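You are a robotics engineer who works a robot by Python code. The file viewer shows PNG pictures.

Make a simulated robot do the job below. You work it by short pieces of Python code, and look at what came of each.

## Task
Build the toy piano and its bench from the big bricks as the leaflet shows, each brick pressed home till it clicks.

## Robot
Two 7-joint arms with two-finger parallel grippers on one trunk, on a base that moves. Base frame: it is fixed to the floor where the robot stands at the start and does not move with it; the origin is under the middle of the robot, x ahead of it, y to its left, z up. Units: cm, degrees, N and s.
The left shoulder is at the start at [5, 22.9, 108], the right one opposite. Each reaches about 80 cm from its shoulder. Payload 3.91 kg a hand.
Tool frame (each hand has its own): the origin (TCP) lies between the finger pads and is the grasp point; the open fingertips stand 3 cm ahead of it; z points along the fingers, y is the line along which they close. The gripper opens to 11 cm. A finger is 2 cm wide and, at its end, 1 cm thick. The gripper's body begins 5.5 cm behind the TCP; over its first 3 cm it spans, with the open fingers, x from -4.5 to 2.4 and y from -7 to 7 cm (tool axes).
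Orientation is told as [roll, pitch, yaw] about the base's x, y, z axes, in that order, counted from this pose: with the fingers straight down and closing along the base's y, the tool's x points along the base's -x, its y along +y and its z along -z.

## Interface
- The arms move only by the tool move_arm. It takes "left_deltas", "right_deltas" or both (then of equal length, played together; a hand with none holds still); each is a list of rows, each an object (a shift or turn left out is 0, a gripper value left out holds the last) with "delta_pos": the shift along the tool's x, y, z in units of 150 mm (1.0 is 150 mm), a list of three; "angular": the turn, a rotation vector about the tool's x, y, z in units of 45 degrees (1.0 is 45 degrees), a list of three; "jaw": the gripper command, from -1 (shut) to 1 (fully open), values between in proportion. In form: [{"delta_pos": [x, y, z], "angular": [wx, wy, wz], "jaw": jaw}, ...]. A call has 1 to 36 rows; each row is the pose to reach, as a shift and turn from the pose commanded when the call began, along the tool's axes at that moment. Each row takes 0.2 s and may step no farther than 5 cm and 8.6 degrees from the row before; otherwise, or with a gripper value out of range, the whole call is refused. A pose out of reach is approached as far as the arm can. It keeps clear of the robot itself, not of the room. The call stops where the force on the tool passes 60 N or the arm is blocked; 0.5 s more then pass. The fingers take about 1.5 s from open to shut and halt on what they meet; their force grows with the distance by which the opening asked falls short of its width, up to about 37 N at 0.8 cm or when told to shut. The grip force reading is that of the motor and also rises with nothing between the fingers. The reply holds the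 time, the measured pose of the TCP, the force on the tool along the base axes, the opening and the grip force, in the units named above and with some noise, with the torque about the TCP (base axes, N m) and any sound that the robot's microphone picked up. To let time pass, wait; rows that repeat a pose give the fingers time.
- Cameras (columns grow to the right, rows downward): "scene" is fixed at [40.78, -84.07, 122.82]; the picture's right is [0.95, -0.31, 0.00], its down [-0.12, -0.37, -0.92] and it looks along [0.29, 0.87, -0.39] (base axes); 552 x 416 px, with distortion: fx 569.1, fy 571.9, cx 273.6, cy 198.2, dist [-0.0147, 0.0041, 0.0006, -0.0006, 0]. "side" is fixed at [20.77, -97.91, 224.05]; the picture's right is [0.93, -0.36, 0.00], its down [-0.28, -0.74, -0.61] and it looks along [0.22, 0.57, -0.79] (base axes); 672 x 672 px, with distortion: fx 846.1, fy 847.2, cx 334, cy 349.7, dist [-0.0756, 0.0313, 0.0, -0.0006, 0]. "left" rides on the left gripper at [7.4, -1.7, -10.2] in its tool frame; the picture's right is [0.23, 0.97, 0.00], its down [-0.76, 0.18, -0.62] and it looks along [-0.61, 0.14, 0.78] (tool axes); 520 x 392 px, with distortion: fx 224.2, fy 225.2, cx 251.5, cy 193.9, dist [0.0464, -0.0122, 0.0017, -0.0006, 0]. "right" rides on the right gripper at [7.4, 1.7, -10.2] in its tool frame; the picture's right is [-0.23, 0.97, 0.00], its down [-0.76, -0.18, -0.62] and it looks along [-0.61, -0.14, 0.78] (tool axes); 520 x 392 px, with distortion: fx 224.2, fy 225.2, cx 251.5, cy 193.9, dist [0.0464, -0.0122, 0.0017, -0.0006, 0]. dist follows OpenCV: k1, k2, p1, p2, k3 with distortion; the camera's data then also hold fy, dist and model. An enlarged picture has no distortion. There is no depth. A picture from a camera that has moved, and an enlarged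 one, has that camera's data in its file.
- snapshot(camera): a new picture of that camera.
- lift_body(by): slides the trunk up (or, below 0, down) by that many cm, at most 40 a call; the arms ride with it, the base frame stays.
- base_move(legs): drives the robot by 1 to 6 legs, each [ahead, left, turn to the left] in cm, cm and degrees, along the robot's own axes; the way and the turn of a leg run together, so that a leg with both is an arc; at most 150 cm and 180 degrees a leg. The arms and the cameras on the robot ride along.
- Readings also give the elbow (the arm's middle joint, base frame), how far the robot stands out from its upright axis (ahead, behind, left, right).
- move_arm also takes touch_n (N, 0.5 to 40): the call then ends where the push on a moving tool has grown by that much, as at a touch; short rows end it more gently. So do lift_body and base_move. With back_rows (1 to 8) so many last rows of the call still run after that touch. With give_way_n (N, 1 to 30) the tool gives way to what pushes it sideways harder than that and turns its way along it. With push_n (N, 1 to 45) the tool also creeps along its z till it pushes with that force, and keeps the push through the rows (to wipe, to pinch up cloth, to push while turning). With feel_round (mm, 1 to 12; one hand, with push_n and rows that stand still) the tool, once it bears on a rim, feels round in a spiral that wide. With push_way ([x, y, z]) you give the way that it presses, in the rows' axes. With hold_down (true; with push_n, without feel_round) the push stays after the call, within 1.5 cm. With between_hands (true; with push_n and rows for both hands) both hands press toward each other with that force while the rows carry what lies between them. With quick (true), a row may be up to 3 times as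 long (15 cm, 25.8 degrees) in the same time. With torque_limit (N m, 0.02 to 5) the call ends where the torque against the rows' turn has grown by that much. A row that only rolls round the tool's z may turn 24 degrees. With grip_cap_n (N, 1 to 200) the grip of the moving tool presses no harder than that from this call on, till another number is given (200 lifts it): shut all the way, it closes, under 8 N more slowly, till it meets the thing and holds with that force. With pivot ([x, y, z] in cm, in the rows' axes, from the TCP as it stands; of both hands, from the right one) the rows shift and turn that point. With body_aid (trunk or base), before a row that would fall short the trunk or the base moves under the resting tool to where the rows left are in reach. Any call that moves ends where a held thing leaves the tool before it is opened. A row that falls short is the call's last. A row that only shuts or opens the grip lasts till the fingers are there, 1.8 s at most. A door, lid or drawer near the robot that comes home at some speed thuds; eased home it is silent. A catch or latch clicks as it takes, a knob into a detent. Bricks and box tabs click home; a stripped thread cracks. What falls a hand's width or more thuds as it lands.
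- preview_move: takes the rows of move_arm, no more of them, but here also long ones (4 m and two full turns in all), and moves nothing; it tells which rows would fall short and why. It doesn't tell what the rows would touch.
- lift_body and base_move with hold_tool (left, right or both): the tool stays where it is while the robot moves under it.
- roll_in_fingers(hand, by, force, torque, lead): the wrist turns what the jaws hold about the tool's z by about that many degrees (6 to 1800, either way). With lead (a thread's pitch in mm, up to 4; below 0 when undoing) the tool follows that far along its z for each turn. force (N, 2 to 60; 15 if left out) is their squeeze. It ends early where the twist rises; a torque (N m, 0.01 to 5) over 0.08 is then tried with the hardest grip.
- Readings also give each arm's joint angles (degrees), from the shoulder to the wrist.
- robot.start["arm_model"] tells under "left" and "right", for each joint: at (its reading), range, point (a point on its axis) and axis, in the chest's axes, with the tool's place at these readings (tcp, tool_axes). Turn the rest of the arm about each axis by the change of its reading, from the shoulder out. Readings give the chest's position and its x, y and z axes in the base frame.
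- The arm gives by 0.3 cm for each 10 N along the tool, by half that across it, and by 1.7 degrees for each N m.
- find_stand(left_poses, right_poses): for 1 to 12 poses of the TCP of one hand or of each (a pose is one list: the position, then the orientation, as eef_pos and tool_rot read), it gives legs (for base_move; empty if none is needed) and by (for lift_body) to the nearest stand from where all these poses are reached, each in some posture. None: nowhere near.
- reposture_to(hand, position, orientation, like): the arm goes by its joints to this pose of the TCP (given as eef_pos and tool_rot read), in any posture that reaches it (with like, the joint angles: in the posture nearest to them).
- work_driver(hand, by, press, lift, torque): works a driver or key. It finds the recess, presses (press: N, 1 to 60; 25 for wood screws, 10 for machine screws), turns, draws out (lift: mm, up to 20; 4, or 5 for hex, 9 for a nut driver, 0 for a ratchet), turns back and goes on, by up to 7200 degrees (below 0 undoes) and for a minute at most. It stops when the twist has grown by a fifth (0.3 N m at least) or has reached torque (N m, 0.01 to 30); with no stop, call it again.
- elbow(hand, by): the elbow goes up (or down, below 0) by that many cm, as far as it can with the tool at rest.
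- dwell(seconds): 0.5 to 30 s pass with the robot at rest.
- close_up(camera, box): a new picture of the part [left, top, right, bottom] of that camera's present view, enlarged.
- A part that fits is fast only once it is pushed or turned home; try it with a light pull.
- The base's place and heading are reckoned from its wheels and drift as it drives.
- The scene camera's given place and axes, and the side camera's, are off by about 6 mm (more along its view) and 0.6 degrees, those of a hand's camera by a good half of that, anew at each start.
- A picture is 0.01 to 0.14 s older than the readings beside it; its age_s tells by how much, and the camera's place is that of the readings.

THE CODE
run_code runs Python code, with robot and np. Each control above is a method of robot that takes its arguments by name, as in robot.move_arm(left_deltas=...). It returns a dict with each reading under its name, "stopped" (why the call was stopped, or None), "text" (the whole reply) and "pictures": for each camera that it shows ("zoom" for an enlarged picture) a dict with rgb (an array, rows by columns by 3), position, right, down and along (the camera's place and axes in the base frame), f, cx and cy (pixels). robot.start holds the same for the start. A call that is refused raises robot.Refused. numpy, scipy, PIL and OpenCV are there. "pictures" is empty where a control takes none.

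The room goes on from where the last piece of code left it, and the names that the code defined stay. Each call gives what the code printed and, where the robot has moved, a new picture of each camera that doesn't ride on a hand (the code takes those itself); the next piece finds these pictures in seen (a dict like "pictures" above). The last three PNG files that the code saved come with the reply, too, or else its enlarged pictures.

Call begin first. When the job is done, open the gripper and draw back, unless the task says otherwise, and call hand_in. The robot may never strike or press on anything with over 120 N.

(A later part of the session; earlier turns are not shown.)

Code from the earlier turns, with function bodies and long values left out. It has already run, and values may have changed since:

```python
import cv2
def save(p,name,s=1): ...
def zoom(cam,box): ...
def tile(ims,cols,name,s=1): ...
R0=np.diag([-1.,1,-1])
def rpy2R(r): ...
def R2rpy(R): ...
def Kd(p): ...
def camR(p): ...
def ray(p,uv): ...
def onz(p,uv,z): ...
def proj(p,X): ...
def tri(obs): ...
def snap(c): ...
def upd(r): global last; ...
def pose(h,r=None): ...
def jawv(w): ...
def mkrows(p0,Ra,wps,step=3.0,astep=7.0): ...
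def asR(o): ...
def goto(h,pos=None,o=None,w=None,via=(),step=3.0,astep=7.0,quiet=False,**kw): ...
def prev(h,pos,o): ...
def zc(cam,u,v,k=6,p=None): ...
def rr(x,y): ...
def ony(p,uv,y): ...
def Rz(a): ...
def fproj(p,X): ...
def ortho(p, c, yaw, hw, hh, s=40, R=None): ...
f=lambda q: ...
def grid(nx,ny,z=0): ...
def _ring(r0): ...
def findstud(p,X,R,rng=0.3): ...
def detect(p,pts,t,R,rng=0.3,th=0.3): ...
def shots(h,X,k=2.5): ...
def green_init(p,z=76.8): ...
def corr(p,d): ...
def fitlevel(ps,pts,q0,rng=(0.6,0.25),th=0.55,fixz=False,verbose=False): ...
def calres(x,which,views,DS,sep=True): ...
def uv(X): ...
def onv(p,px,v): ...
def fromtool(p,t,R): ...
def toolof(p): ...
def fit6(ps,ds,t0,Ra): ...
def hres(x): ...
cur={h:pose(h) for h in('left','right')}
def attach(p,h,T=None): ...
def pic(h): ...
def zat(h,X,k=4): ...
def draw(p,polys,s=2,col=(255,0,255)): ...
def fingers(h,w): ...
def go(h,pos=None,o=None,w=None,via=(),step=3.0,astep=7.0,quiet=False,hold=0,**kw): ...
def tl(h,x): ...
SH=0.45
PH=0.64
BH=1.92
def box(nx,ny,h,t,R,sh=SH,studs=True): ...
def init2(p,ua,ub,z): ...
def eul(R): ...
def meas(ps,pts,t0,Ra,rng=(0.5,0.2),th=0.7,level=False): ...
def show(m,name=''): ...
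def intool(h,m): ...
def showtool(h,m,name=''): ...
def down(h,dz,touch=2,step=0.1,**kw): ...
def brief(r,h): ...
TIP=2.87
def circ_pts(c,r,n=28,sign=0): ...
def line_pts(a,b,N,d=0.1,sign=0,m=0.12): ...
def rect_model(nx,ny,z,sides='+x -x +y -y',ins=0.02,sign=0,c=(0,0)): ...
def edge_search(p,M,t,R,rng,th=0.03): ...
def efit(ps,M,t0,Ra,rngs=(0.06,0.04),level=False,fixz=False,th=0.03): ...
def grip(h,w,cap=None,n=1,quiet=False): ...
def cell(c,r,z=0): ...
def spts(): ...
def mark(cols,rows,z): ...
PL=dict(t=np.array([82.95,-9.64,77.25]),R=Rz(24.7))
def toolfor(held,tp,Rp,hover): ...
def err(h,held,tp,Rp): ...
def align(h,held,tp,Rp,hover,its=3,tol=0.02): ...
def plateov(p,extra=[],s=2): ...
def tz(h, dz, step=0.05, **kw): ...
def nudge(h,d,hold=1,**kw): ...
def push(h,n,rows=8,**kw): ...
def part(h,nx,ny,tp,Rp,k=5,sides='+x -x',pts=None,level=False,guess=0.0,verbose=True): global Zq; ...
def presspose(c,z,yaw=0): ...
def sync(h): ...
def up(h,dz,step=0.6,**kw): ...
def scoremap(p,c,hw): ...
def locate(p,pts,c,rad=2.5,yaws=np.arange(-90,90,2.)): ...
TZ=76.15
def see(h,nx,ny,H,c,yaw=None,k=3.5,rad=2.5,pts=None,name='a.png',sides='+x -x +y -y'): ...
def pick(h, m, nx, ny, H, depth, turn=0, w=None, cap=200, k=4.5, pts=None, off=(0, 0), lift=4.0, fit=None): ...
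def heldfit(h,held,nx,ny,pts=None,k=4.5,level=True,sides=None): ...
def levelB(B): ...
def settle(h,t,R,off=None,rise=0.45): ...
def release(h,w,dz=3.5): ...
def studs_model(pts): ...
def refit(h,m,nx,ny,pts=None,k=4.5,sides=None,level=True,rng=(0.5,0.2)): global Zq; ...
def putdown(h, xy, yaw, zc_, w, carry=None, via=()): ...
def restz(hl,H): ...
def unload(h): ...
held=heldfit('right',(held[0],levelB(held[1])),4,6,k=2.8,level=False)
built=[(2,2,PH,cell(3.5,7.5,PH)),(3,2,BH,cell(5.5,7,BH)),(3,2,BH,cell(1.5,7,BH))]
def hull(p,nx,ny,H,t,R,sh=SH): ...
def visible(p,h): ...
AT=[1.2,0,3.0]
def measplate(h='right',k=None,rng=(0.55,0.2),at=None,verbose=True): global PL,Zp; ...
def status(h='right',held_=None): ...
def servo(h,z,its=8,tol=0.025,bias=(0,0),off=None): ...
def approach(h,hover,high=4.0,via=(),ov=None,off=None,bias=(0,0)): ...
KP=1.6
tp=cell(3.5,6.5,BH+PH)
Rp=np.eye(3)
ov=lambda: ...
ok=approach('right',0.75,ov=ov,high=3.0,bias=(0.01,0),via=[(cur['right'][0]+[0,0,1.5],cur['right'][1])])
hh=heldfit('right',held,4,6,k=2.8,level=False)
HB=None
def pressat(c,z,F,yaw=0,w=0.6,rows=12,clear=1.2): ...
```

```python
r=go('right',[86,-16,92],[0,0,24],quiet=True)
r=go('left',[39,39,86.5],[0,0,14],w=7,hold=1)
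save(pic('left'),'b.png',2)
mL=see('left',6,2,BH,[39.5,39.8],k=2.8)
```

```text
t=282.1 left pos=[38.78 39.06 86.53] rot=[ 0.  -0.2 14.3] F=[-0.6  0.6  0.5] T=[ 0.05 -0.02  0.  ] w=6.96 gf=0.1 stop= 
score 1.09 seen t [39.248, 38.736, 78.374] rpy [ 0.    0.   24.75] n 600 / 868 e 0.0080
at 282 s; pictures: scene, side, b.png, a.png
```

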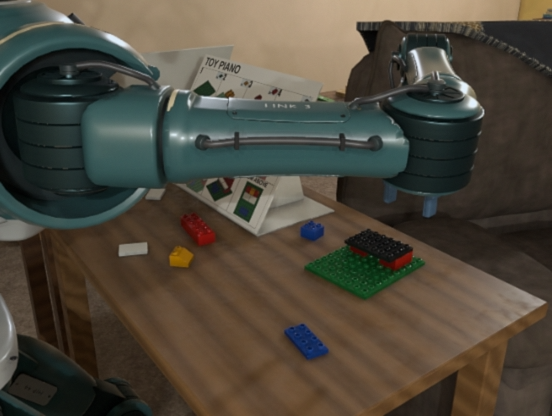

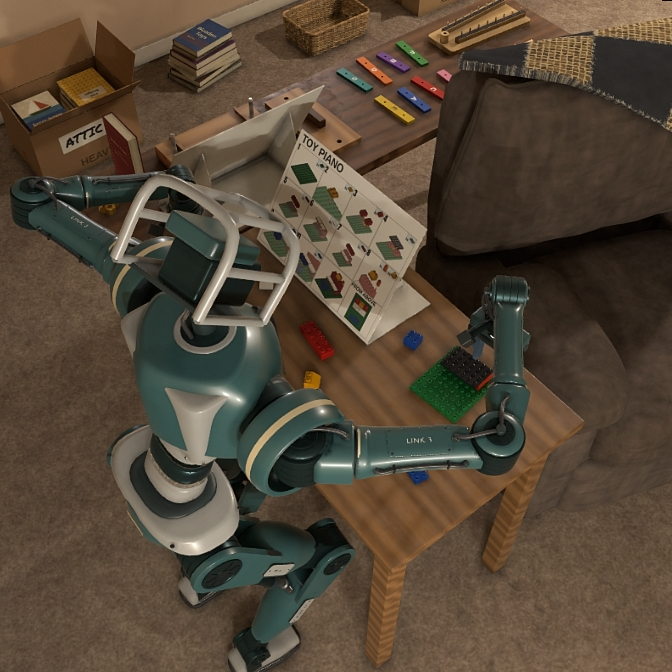

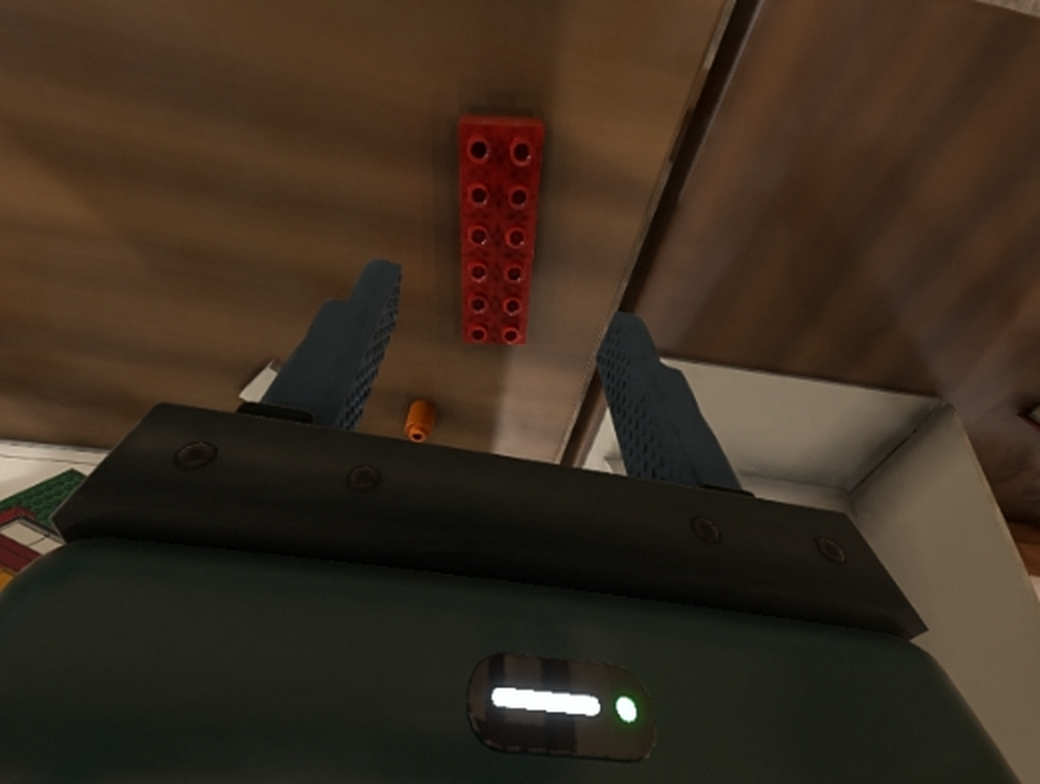

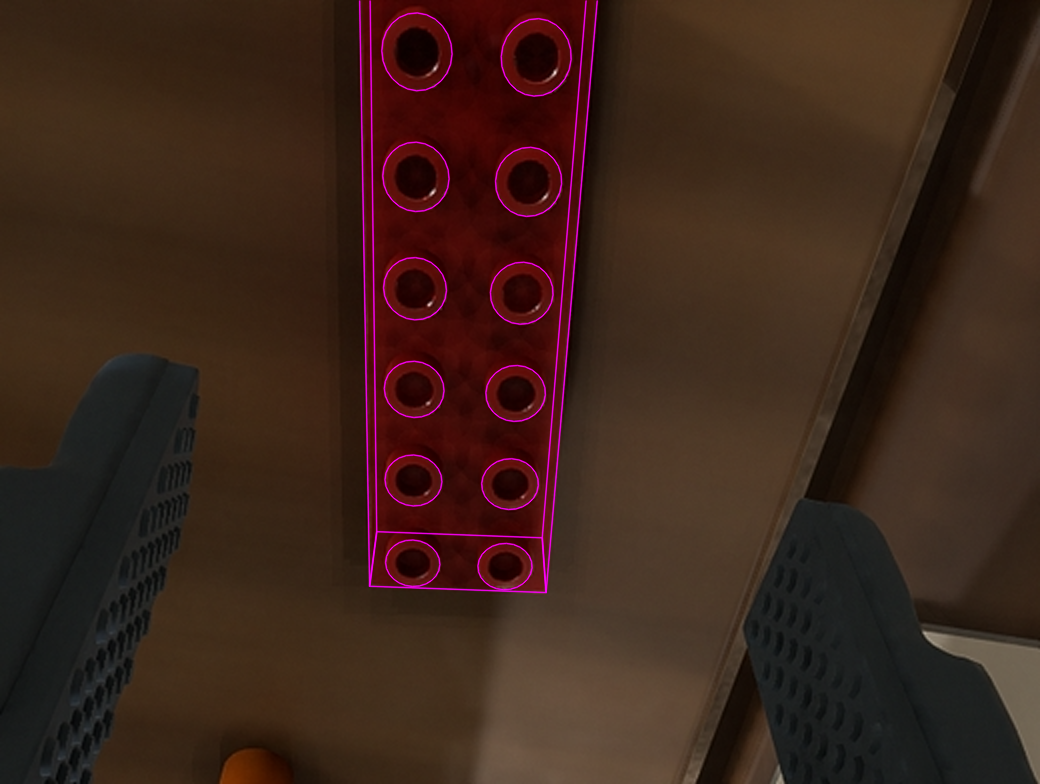

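```python
hl=pick('left',mL,6,2,BH,1.1,w=5.2,cap=20,lift=7,k=2.8)
r=go('left',[52,20,88],[0,0,0],quiet=True)
putdown('left',[59,-12],-60,restz(hl,BH),5.5,carry=88)
r=go('left',[51,32,86],[0,0,10],via=[([54,10,89],[0,0,-10])],w=9,hold=1)
p=pic('left');save(p,'a.png',2);PLf=p
zt=zat('left',[53.6,32,76.8],4);zo=zat('left',[50.7,39.5,77.5],6)
tile([zt,zo],1,'b.png',2)
```

```text
pre in tool [0.153, -0.007, 3.556] rot [ 0.    0.   -0.01]
at in tool [-0.086, -0.037, 1.33] rot [0.   0.   0.03]
t=287.3 left pos=[39.05 38.85 79.81] rot=[ 0.   0.1 25. ] F=[-0.14 -0.03  0.2 ] T=[ 0.01  0.   -0.03] w=3.08 gf=17.8 stop= 
held in tool [-0.021, -0.009, 1.321] rot [0.06 0.23 0.04]
good 569 619 w 3.08
t=297.9 left pos=[ 59.01 -11.83  79.77] rot=[  0.4  -0.1 -59.8] F=[ 0.5  0.4 -0.7] T=[ 0.02  0.02 -0.02] w=3.08 gf=17.3 stop=stopped in row 10 (left hand): the force on the tool changed by as much as was asked; the commanded pose now l 
t=303.6 left pos=[50.97 31.92 85.88] rot=[-0.4  0.3  9.9] F=[0.4 0.3 0.2] T=[-0.02 -0.01  0.03] w=8.96 gf=0.0 stop=
at 304 s; pictures: scene, side, a.png, b.png
```

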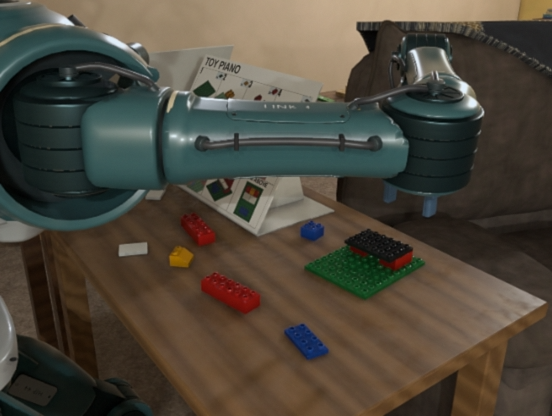

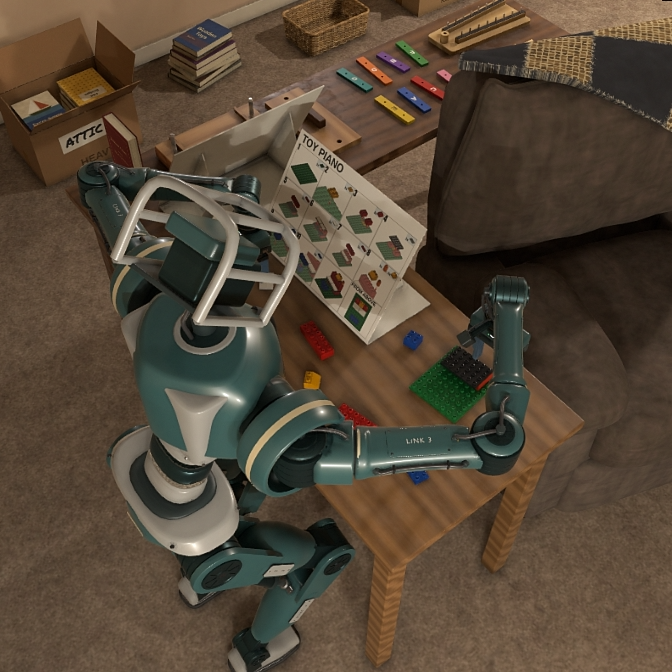

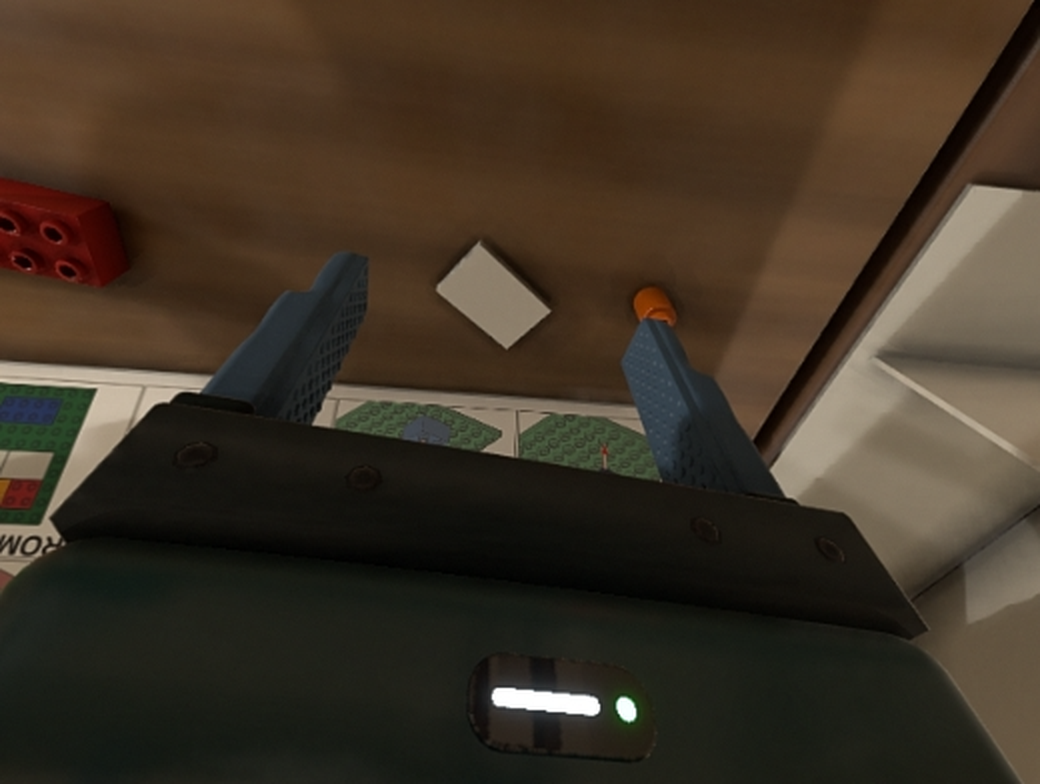

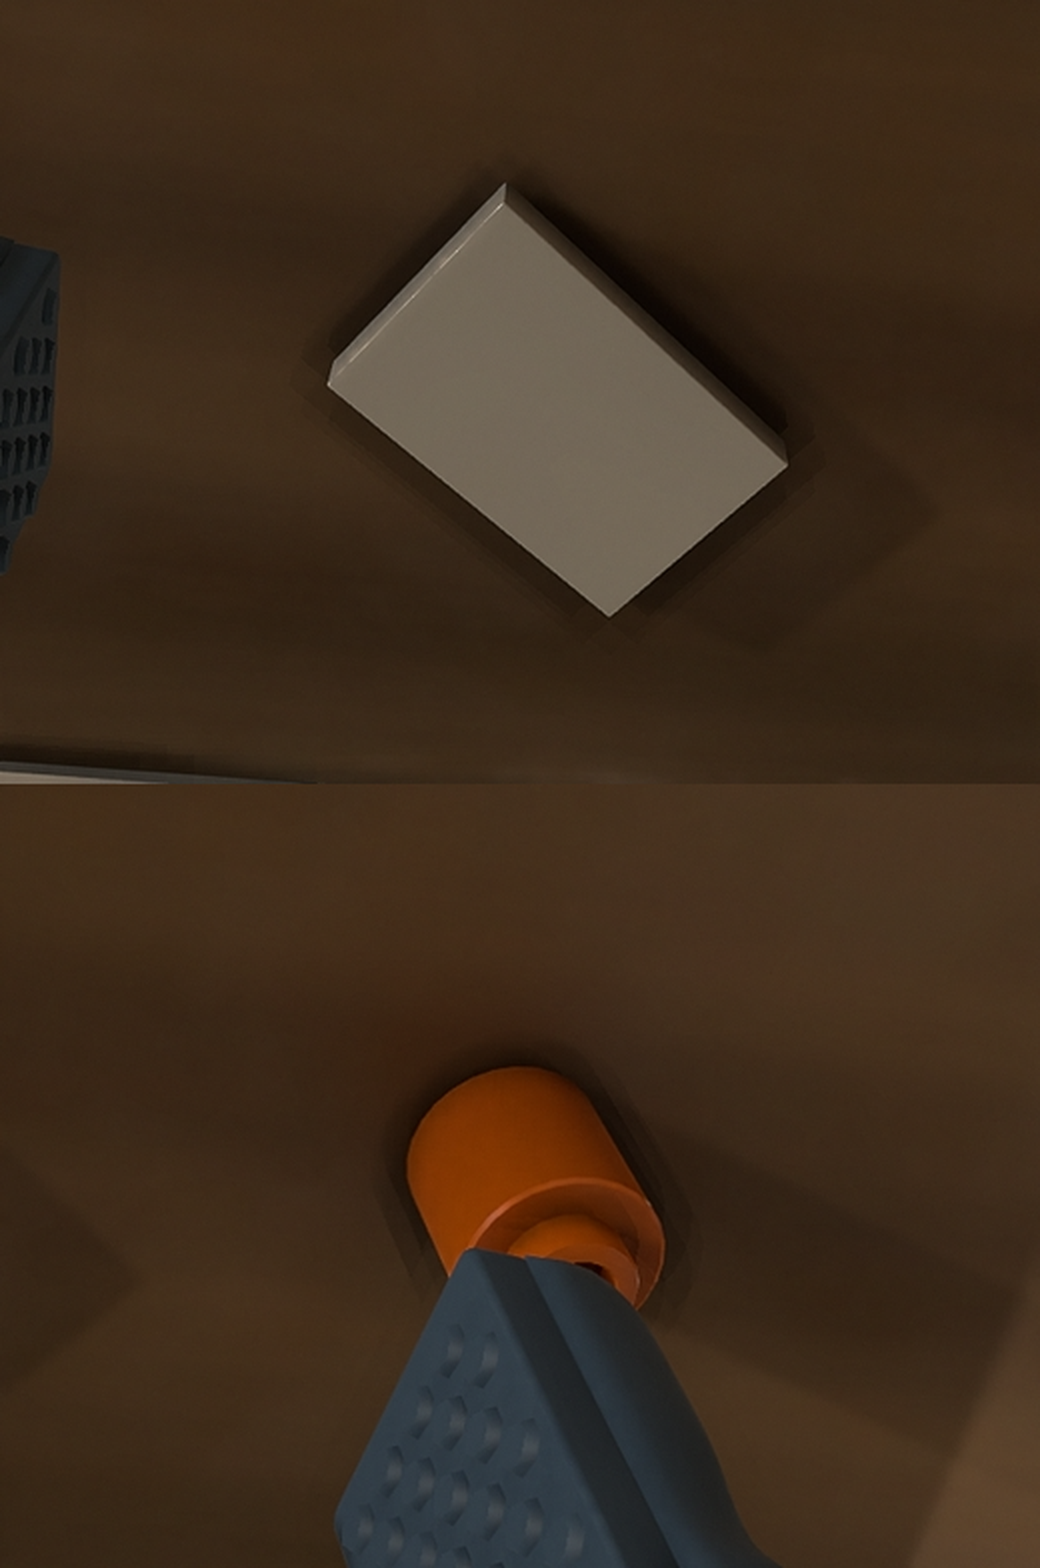

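```python
def tile_model(p,m,nx,ny,H=PH,skip=(),crease=True):
    c=m['R'].T@(p['position']-m['t']);o=[]
    for sd,ax,sg,half in [('+x',0,1,nx*0.8),('-x',0,-1,nx*0.8),('+y',1,1,ny*0.8),('-y',1,-1,ny*0.8)]:
        if sd in skip: continue
        if c[ax]*sg>half:
            o.append(rect_model(nx,ny,-SH-H+0.02,sd,ins=0.02,sign=-1))
            if crease and c[ax]*sg>half+2.5: o.append(rect_model(nx,ny,-SH-0.01,sd,ins=0.03))
        else: o.append(rect_model(nx,ny,-SH-0.01,sd,ins=0.025,sign=-1))
    return np.concatenate(o)
def tilefit(h,m,level=True,rng=(0.5,0.2),k=4.2,skip=(),z=None,nx=2,ny=3):
    global Zq
    Zq=z or zat(h,m['t']-[0,0,0.5],k)
    for rg,cr in [(rng[0],False),(0.15,False),(0.06,False),(0.04,True)]:
        m=efit([Zq],tile_model(Zq,m,nx,ny,skip=skip,crease=cr),m['t'],m['R'],rngs=(rg,),level=level or rg>0.1,fixz=rg>0.2)
    return m
def quad(p,px,z):
    X=onz(p,np.array(px,float),z);a=X[1]-X[0];b=X[3]-X[0]
    s=a if np.linalg.norm(a)<np.linalg.norm(b) else b
    print('sides',np.linalg.norm(a),np.linalg.norm(b))
    y=(np.degrees(np.arctan2(s[1],s[0]))+90)%180-90
    return dict(t=X.mean(0)+[0,0,SH],R=Rz(y))
mT=quad(zt,np.array([[507,205],[787,464],[609,616],[328,385]])/2,TZ+PH)
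mT=tilefit('left',mT,z=zt);show(mT,'tile')
save({'rgb':draw(zt,box(2,3,PH,mT['t'],mT['R'],studs=False))},'b.png')
hl=pick('left',mT,2,3,PH,0.45,w=6.4,cap=15,lift=7,pts=np.zeros((0,3)),fit=lambda m,level=True,rng=(0.4,0.2):tilefit('left',m,level,rng))
```

```text
sides 4.702628189253123 3.1325770382331
tile t [53.767, 32.642, 77.329] rpy [  0.     0.   -21.14] n 197 / 220 e 0.0033
pre in tool [-0.0, -0.034, 3.602] rot [0.   0.   0.05]
at in tool [-0.021, -0.032, 1.978] rot [ 0.    0.   -0.06]
t=309.6 left pos=[53.72 32.59 79.21] rot=[ -0.1   0.2 -21. ] F=[0.03 0.14 0.2 ] T=[ 0.01  0.   -0.01] w=4.69 gf=14.7 stop= 
held in tool [-0.038, -0.014, 1.978] rot [ 0.08  0.29 -0.02]
good 158 176 w 4.69
at 311 s; pictures: scene, side, b.png, a.png
```

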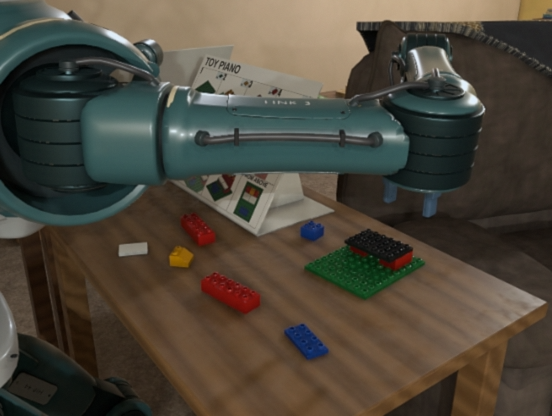

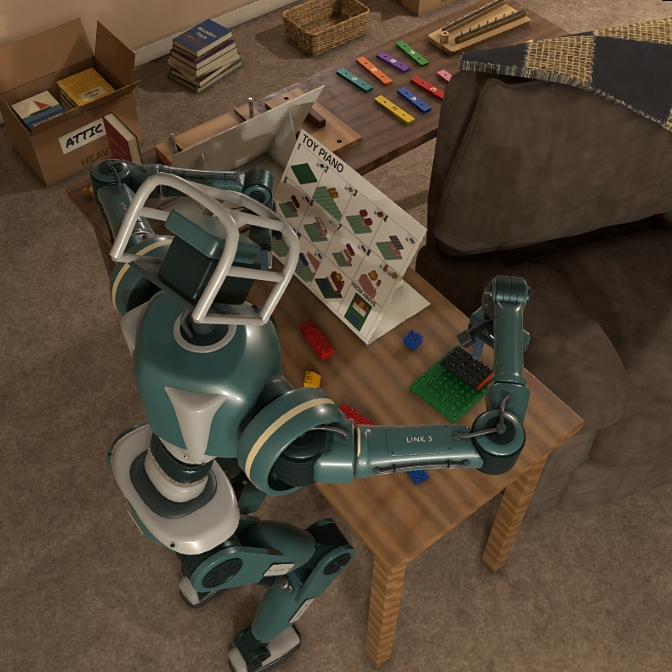

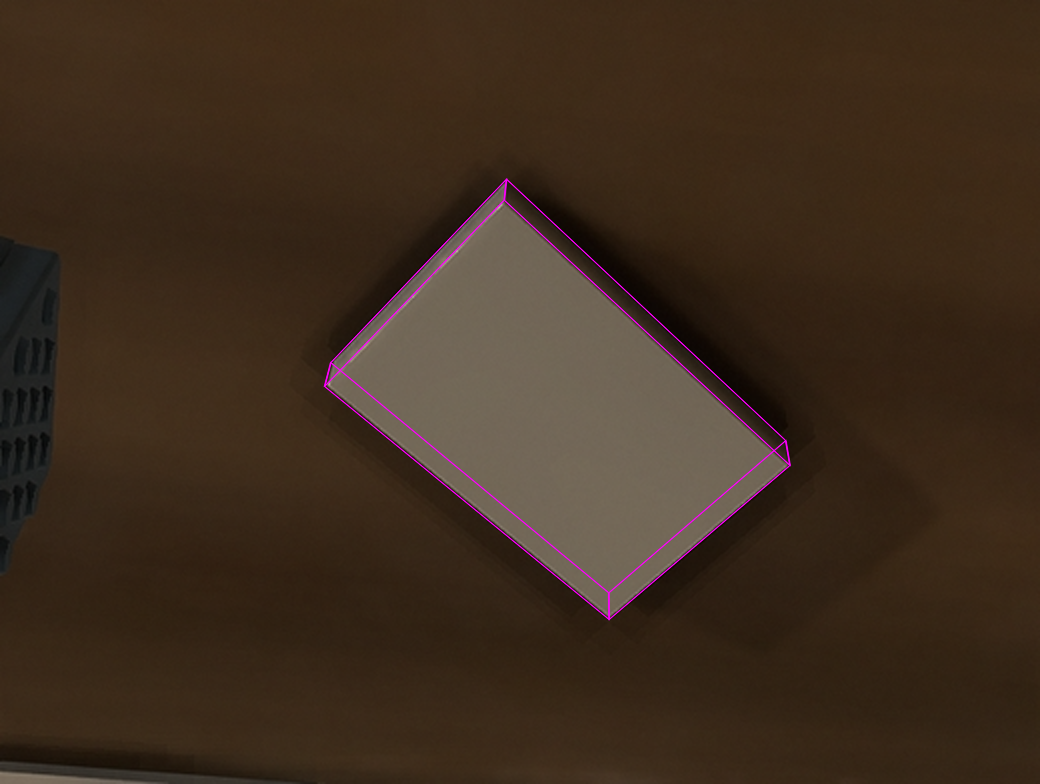

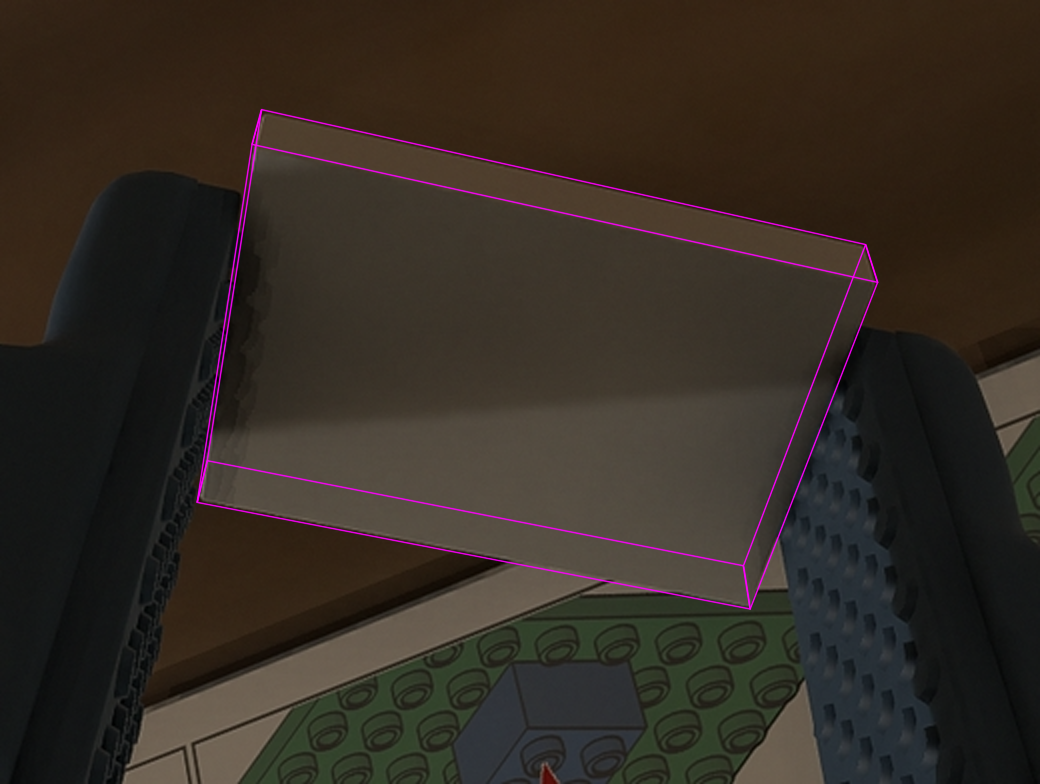

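```python
r=go('left',[55,18,88],[0,0,0],quiet=True)
putdown('left',[66,-1],10,restz(hl,PH),6.5,carry=87)
r=go('left',[49.5,39,86],[0,0,10],via=[([55,15,89],[0,0,10])],w=5,hold=1)
c=np.array([50.7,39.8,TZ+BH+SH])
zo=zat('left',c-[0,0,1],6)
o=findstud(zo,c,np.eye(3),rng=1.2);print(o)
c=c+[o[2][0],o[2][1],0]
def cyl(t,R,H=BH,r=0.78):
    th=np.linspace(0,2*np.pi,36,endpoint=False)
    return [np.c_[rr_*np.cos(th),rr_*np.sin(th),z+0*th]@R.T+t for rr_,z in[(0.465,0),(r,-SH),(r,-SH-H)]]
save({'rgb':draw(zo,cyl(c,np.eye(3)))},'a.png');cO=c;print(c)
```

```text
t=319.0 left pos=[66.04 -1.05 79.27] rot=[-0.2  0.1 10.1] F=[ 0.7 -0.3  0. ] T=[ 0.02 -0.01  0.  ] w=4.69 gf=14.3 stop=stopped in row 9 (left hand): the force on the tool changed by as much as was asked; the commanded pose now li 
t=324.8 left pos=[49.59 39.07 86.31] rot=[ 0.2  0.2 10.2] F=[ 0.2 -0.6 -0.2] T=[-0.03  0.01 -0.02] w=4.93 gf=0.1 stop= 
(array([245.43, 217.32]), 1.0675761699676514, (np.float64(0.008526163299878438), np.float64(-0.25472007344166436)))
[50.71 39.55 78.52]
at 325 s; pictures: scene, side, a.png
```

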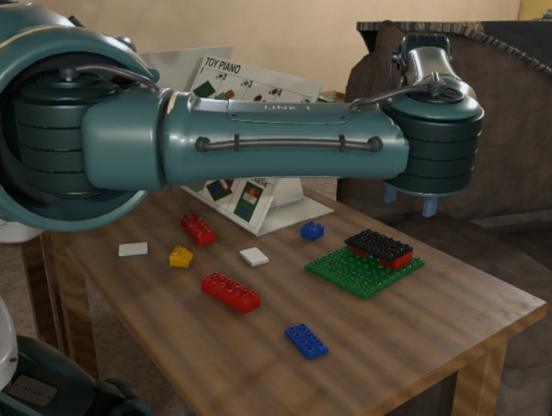

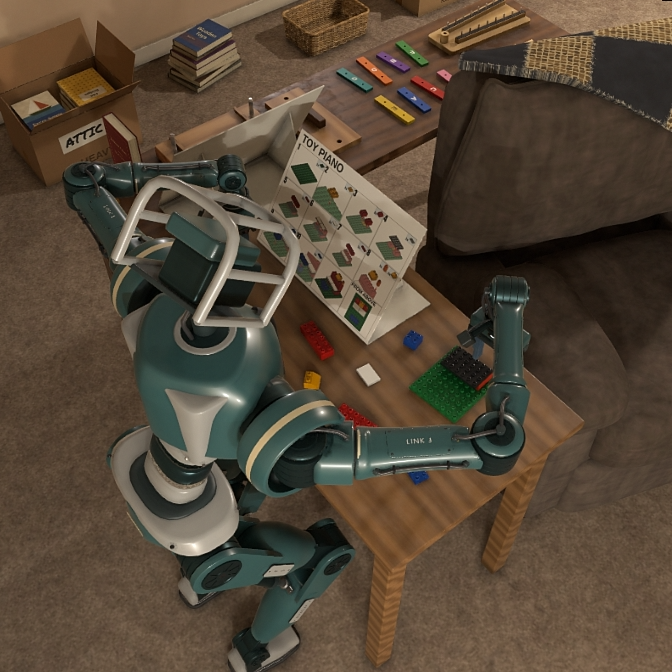

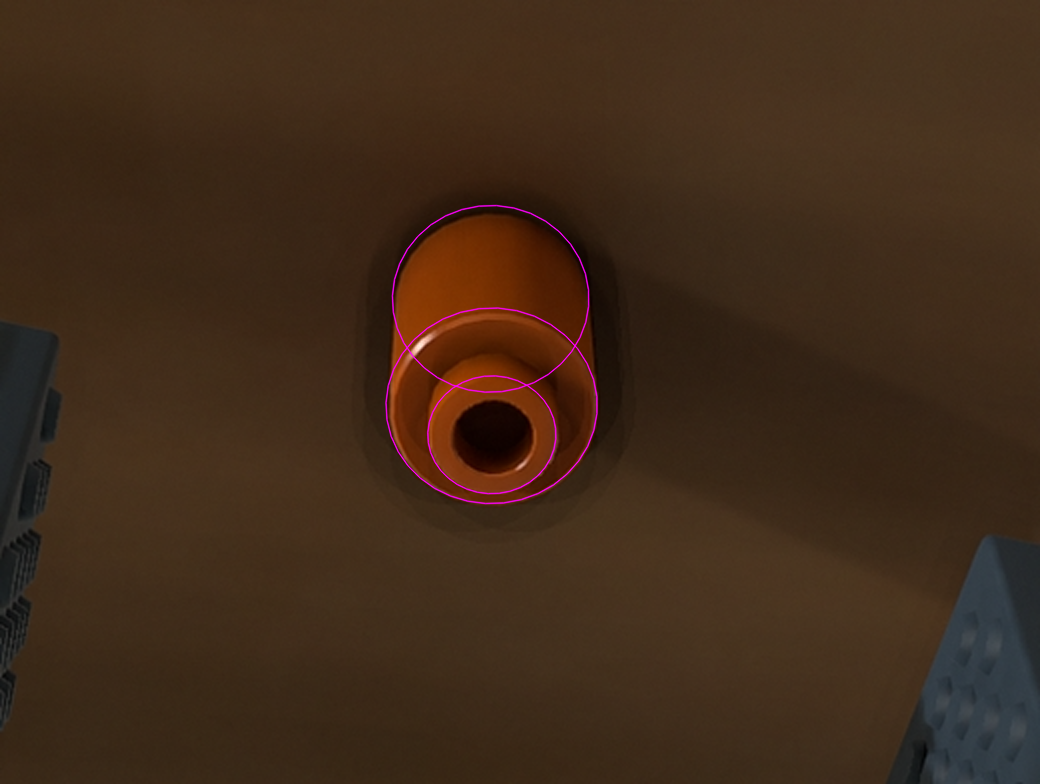

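```python
def seeO(h,c,rng=0.6):
    global Zq
    Zq=zat(h,c-[0,0,0.6],6);o=findstud(Zq,c,np.eye(3),rng=rng);assert o[1]>0.6,o
    return c+[o[2][0],o[2][1],0]
def pickO(h,c,yaw,depth,cap,lift=7):
    zz=c[2]-SH-depth+TIP
    r=go(h,[c[0],c[1],zz+depth+1.0],[0,0,yaw],w=3.6,hold=2,quiet=True)
    c=seeO(h,c);print(c)
    r=go(h,[c[0],c[1],zz+0.3],step=0.4,touch_n=3,quiet=True,hold=1);assert not r['stopped']
    c=seeO(h,c);print(c)
    r=go(h,[c[0],c[1],zz],step=0.3,touch_n=3,quiet=True,hold=1)
    c=seeO(h,c);print(c,cur[h][1].T@(c-cur[h][0]))
    grip(h,0,cap=cap,n=3)
    c=seeO(h,c);a=cur[h][1].T@(c-cur[h][0]);print(a)
    r=go(h,cur[h][0]+[0,0,lift],step=1,hold=1,quiet=True)
    c=seeO(h,tl(h,a));a=cur[h][1].T@(c-cur[h][0]);print(a)
    save({'rgb':draw(Zq,cyl(c,np.eye(3),r=0.765))},'a.png')
    return a,R0.copy()
hl=pickO('left',cO,10,1.3,10)
r=go('left',[55,18,88],[0,0,10],quiet=True)
putdown('left',[67.5,-13],10,restz(hl,BH),3.6,carry=87)
r=go('left',[42,33,92],[0,0,10],via=[([55,10,90],[0,0,10])],w=8,hold=1)
```

```text
[50.86 39.62 78.52]
[50.84 39.51 78.52]
[50.81 39.54 78.52] [0.02 0.03 1.12]
t=330.7 left pos=[50.78 39.58 79.99] rot=[ 0.2  0.4 10. ] F=[-0.06  0.15  0.13] T=[0.04 0.01 0.01] w=1.49 gf=9.4 stop= 
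[ 0.15 -0.11  1.12]
t=332.5 left pos=[50.68 39.59 87.17] rot=[ 0.2  0.4 10. ] F=[-0.1 -0.4  0. ] T=[0.01 0.01 0.02] w=1.49 gf=8.9 stop= 
Traceback (most recent call last):
  File "code50", line 20, in <module>
    hl=pickO('left',cO,10,1.3,10)
  File "code50", line 17, in pickO
    c=seeO(h,tl(h,a));a=cur[h][1].T@(c-cur[h][0]);print(a)
  File "code50", line 4, in seeO
    Zq=zat(h,c-[0,0,0.6],6);o=findstud(Zq,c,np.eye(3),rng=rng);assert o[1]>0.6,o
                                                                      ^^^^^^^^
AssertionError: (array([261.59, 224.82]), 0.4704686403274536, (np.float64(-0.020860575139522552), np.float64(0.006521003941694896)))
at 333 s; pictures: scene, side, 509_zoom.png, 511_zoom.png, 513_zoom.png
```

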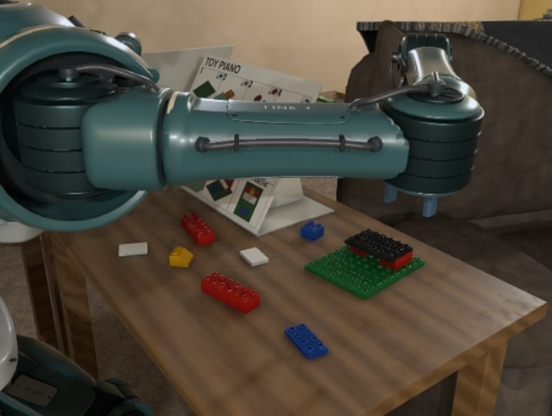

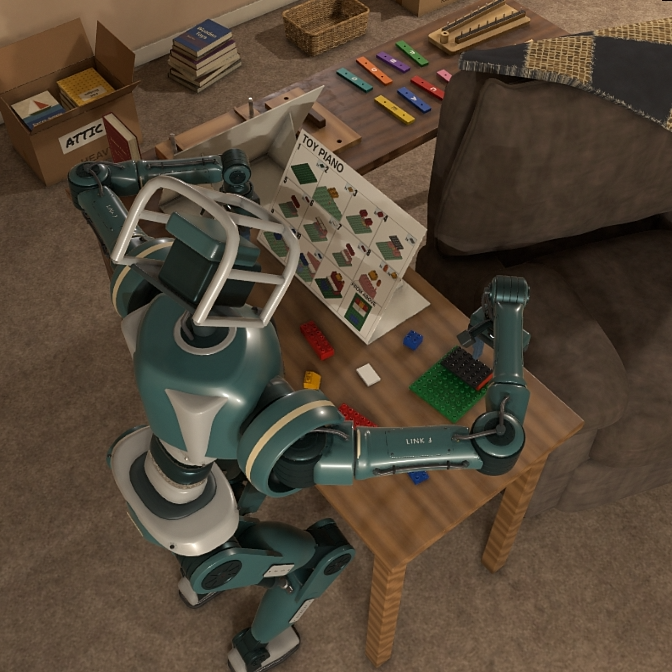

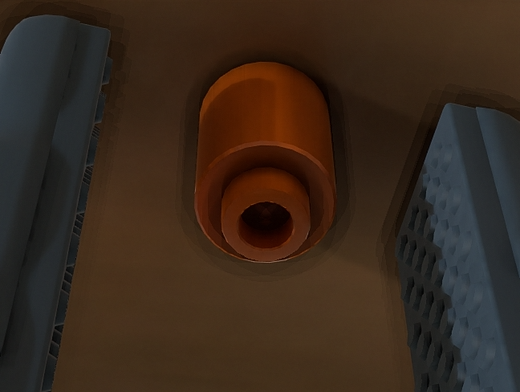

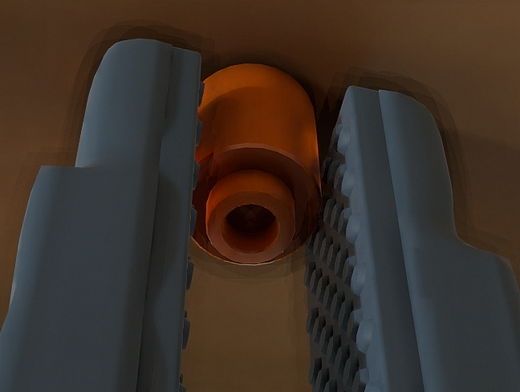

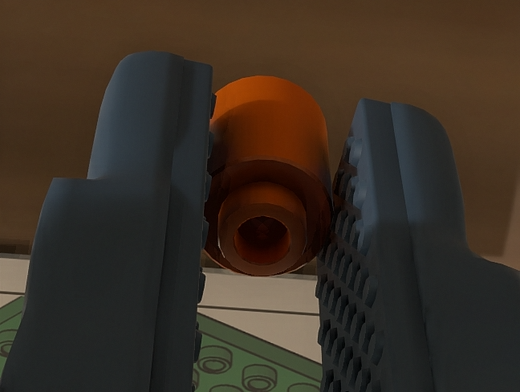

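```python
hl=(np.array([0.1,-0.05,1.15]),R0.copy())
r=go('left',[55,18,88],[0,0,10],quiet=True)
putdown('left',[67.5,-13],10,restz(hl,BH),3.6,carry=87)
r=go('left',[42,33,92],[0,0,10],via=[([55,10,90],[0,0,10])],w=8,hold=1)
r=go('right',[57.5,11.5,87],[0,0,15],w=11,via=[([68,-4,91],[0,0,20])],hold=1)
save(pic('right'),'b.png',2)
mR=see('right',2,6,BH,[59,11.8],yaw=15,k=2.6)
```

```text
t=341.0 left pos=[ 67.43 -13.01  79.91] rot=[ 0.3  0.3 10.1] F=[ 0.9 -0.4 -0.6] T=[-0.01 -0.02  0.02] w=1.49 gf=9.4 stop=stopped in row 8 (left hand): the force on the tool changed by as much as was asked; the commanded pose now li 
t=347.3 left pos=[41.93 33.09 91.68] rot=[-0.2  0.  10. ] F=[ 1.  -0.4 -0.5] T=[-0.04  0.    0.05] w=8.03 gf=0.2 stop= 
t=351.4 right pos=[57.3  11.53 87.02] rot=[ 0.  -0.3 15. ] F=[ 0.2 -0.2  0.1] T=[ 0.03 -0.03 -0.01] w=10.97 gf=0.0 stop= 
score 1.10 seen t [58.789, 11.245, 78.571] rpy [0.   0.   9.69] n 670 / 872 e 0.0066
at 351 s; pictures: scene, side, b.png, a.png
```

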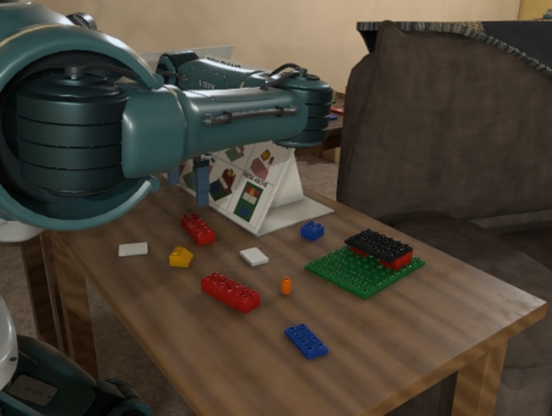

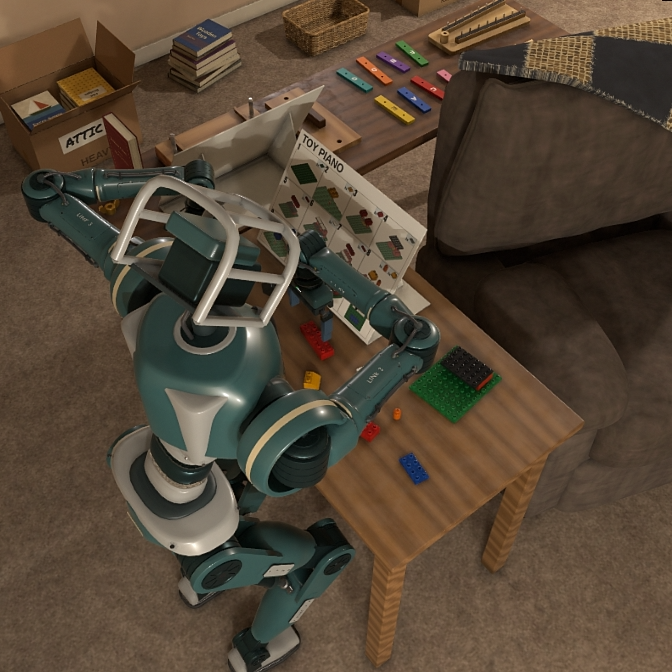

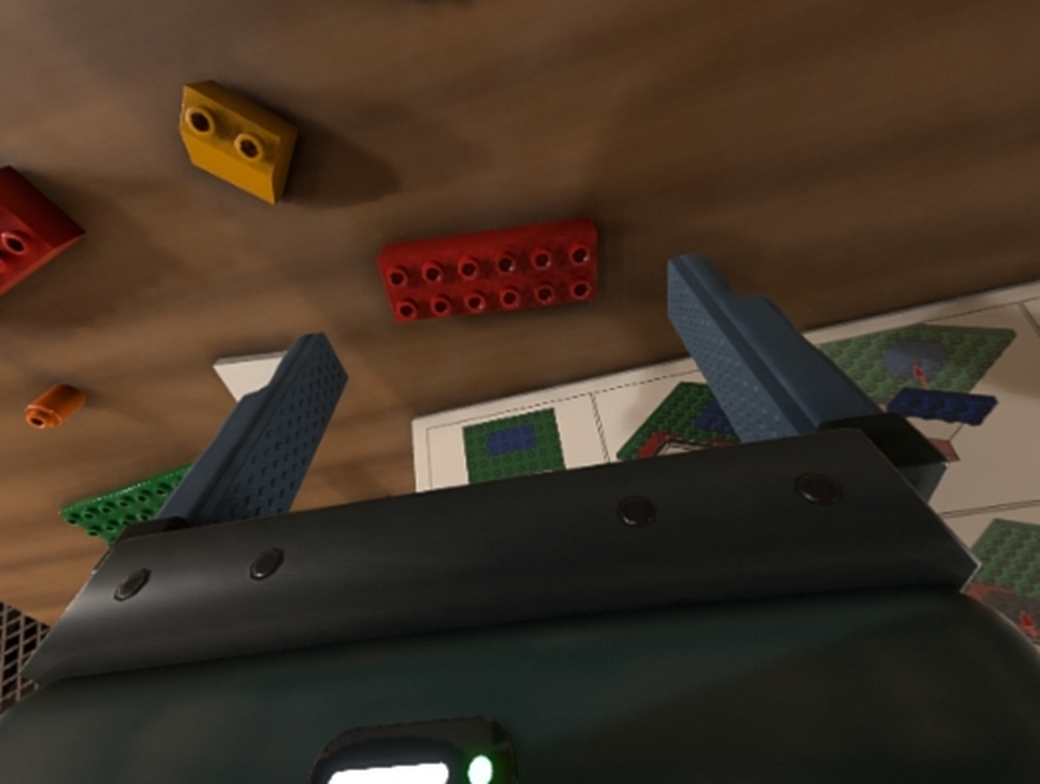

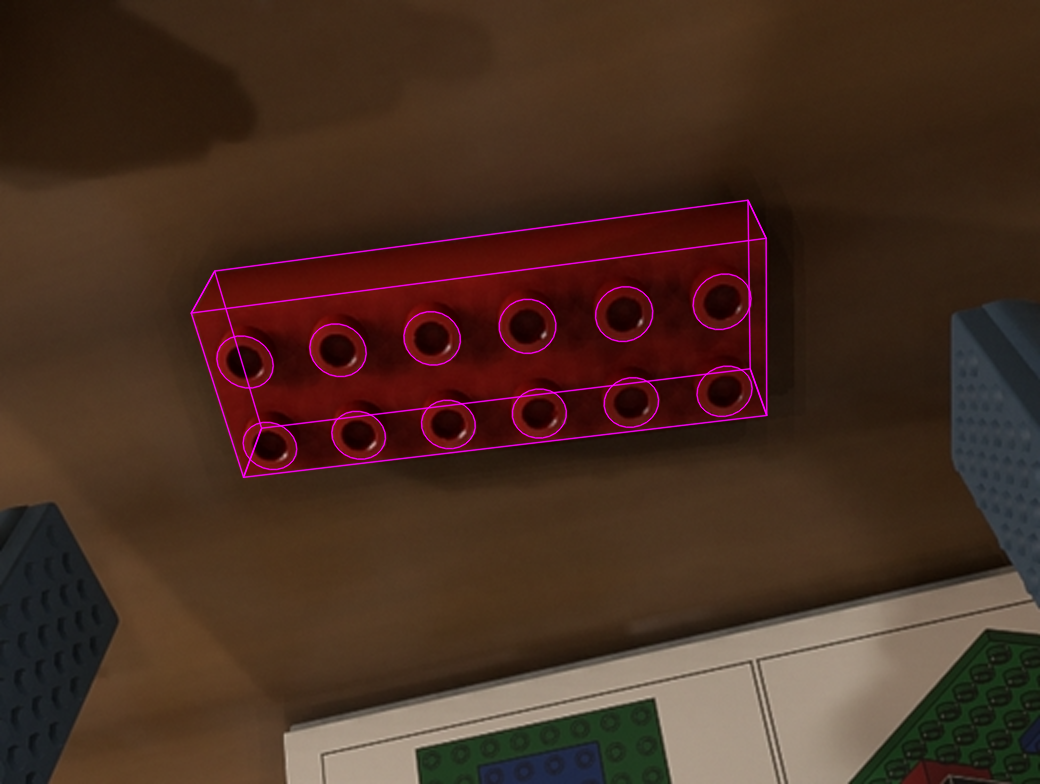

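```python
held=pick('right',mR,2,6,BH,1.3,w=11,k=2.8,lift=6)
held=heldfit('right',(held[0],levelB(held[1])),2,6,k=2.8)
HB=(2,6,BH);KP=1.9
tp=cell(3.5,7.5,2*BH+PH);Rp=np.eye(3)
ok=approach('right',0.75,ov=ov,high=3.0,bias=(0.015,0),via=[([63,-4,88],[0,0,20])]);print(ok)
if ok:
    r=tz('right',1.0,touch_n=6);status()
save({'rgb':plateov(Zp,ov())},'b.png')
```

```text
pre in tool [0.11, -0.097, 3.621] rot [ 0.   -0.   -0.21]
at in tool [-0.042, -0.043, 1.19] rot [ 0.   -0.    0.23]
t=356.1 right pos=[58.68 11.21 79.69] rot=[-0.1 -0.3  9.3] F=[ 0.21 -0.06 -0.12] T=[ 0.02  0.01 -0.01] w=9.42 gf=37.0 stop= 
held in tool [-0.022, -0.021, 1.177] rot [0.15 0.23 0.36]
good 559 640 w 9.42
held in tool [-0.028, -0.018, 1.185] rot [ 0.   -0.    0.29]
plate t [82.713, -9.649, 77.213] rpy [-0.04  0.69 24.4 ] n 19 / 19 e 0.0067
  err [-0.121, 0.051, 1.24] [0.21 0.05 0.06] n 21 / 21
  err [0.146, -0.002, 0.704] [-0.18  0.17 -0.11] n 19 / 19
  err [0.0, 0.045, 0.808] [-0.14  0.08 -0.2 ] n 19 / 20
  err [0.024, -0.019, 0.79] [-0.13  0.16 -0.21] n 20 / 20
True
t=374.2 right pos=[87.05 -7.66 83.16] rot=[ 0.   0.6 24.1] F=[ 0.4 -0.1  0.4] T=[-0.03  0.02  0.  ] w=9.42 gf=37.2 stop=stopped in row 17 (right hand): the force on the tool changed by as much as was asked; the commanded pose now  
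  err [0.055, 0.005, 0.328] [-0.08  0.1  -0.02] n 18 / 19
at 374 s; pictures: scene, side, a.png, b.png
```

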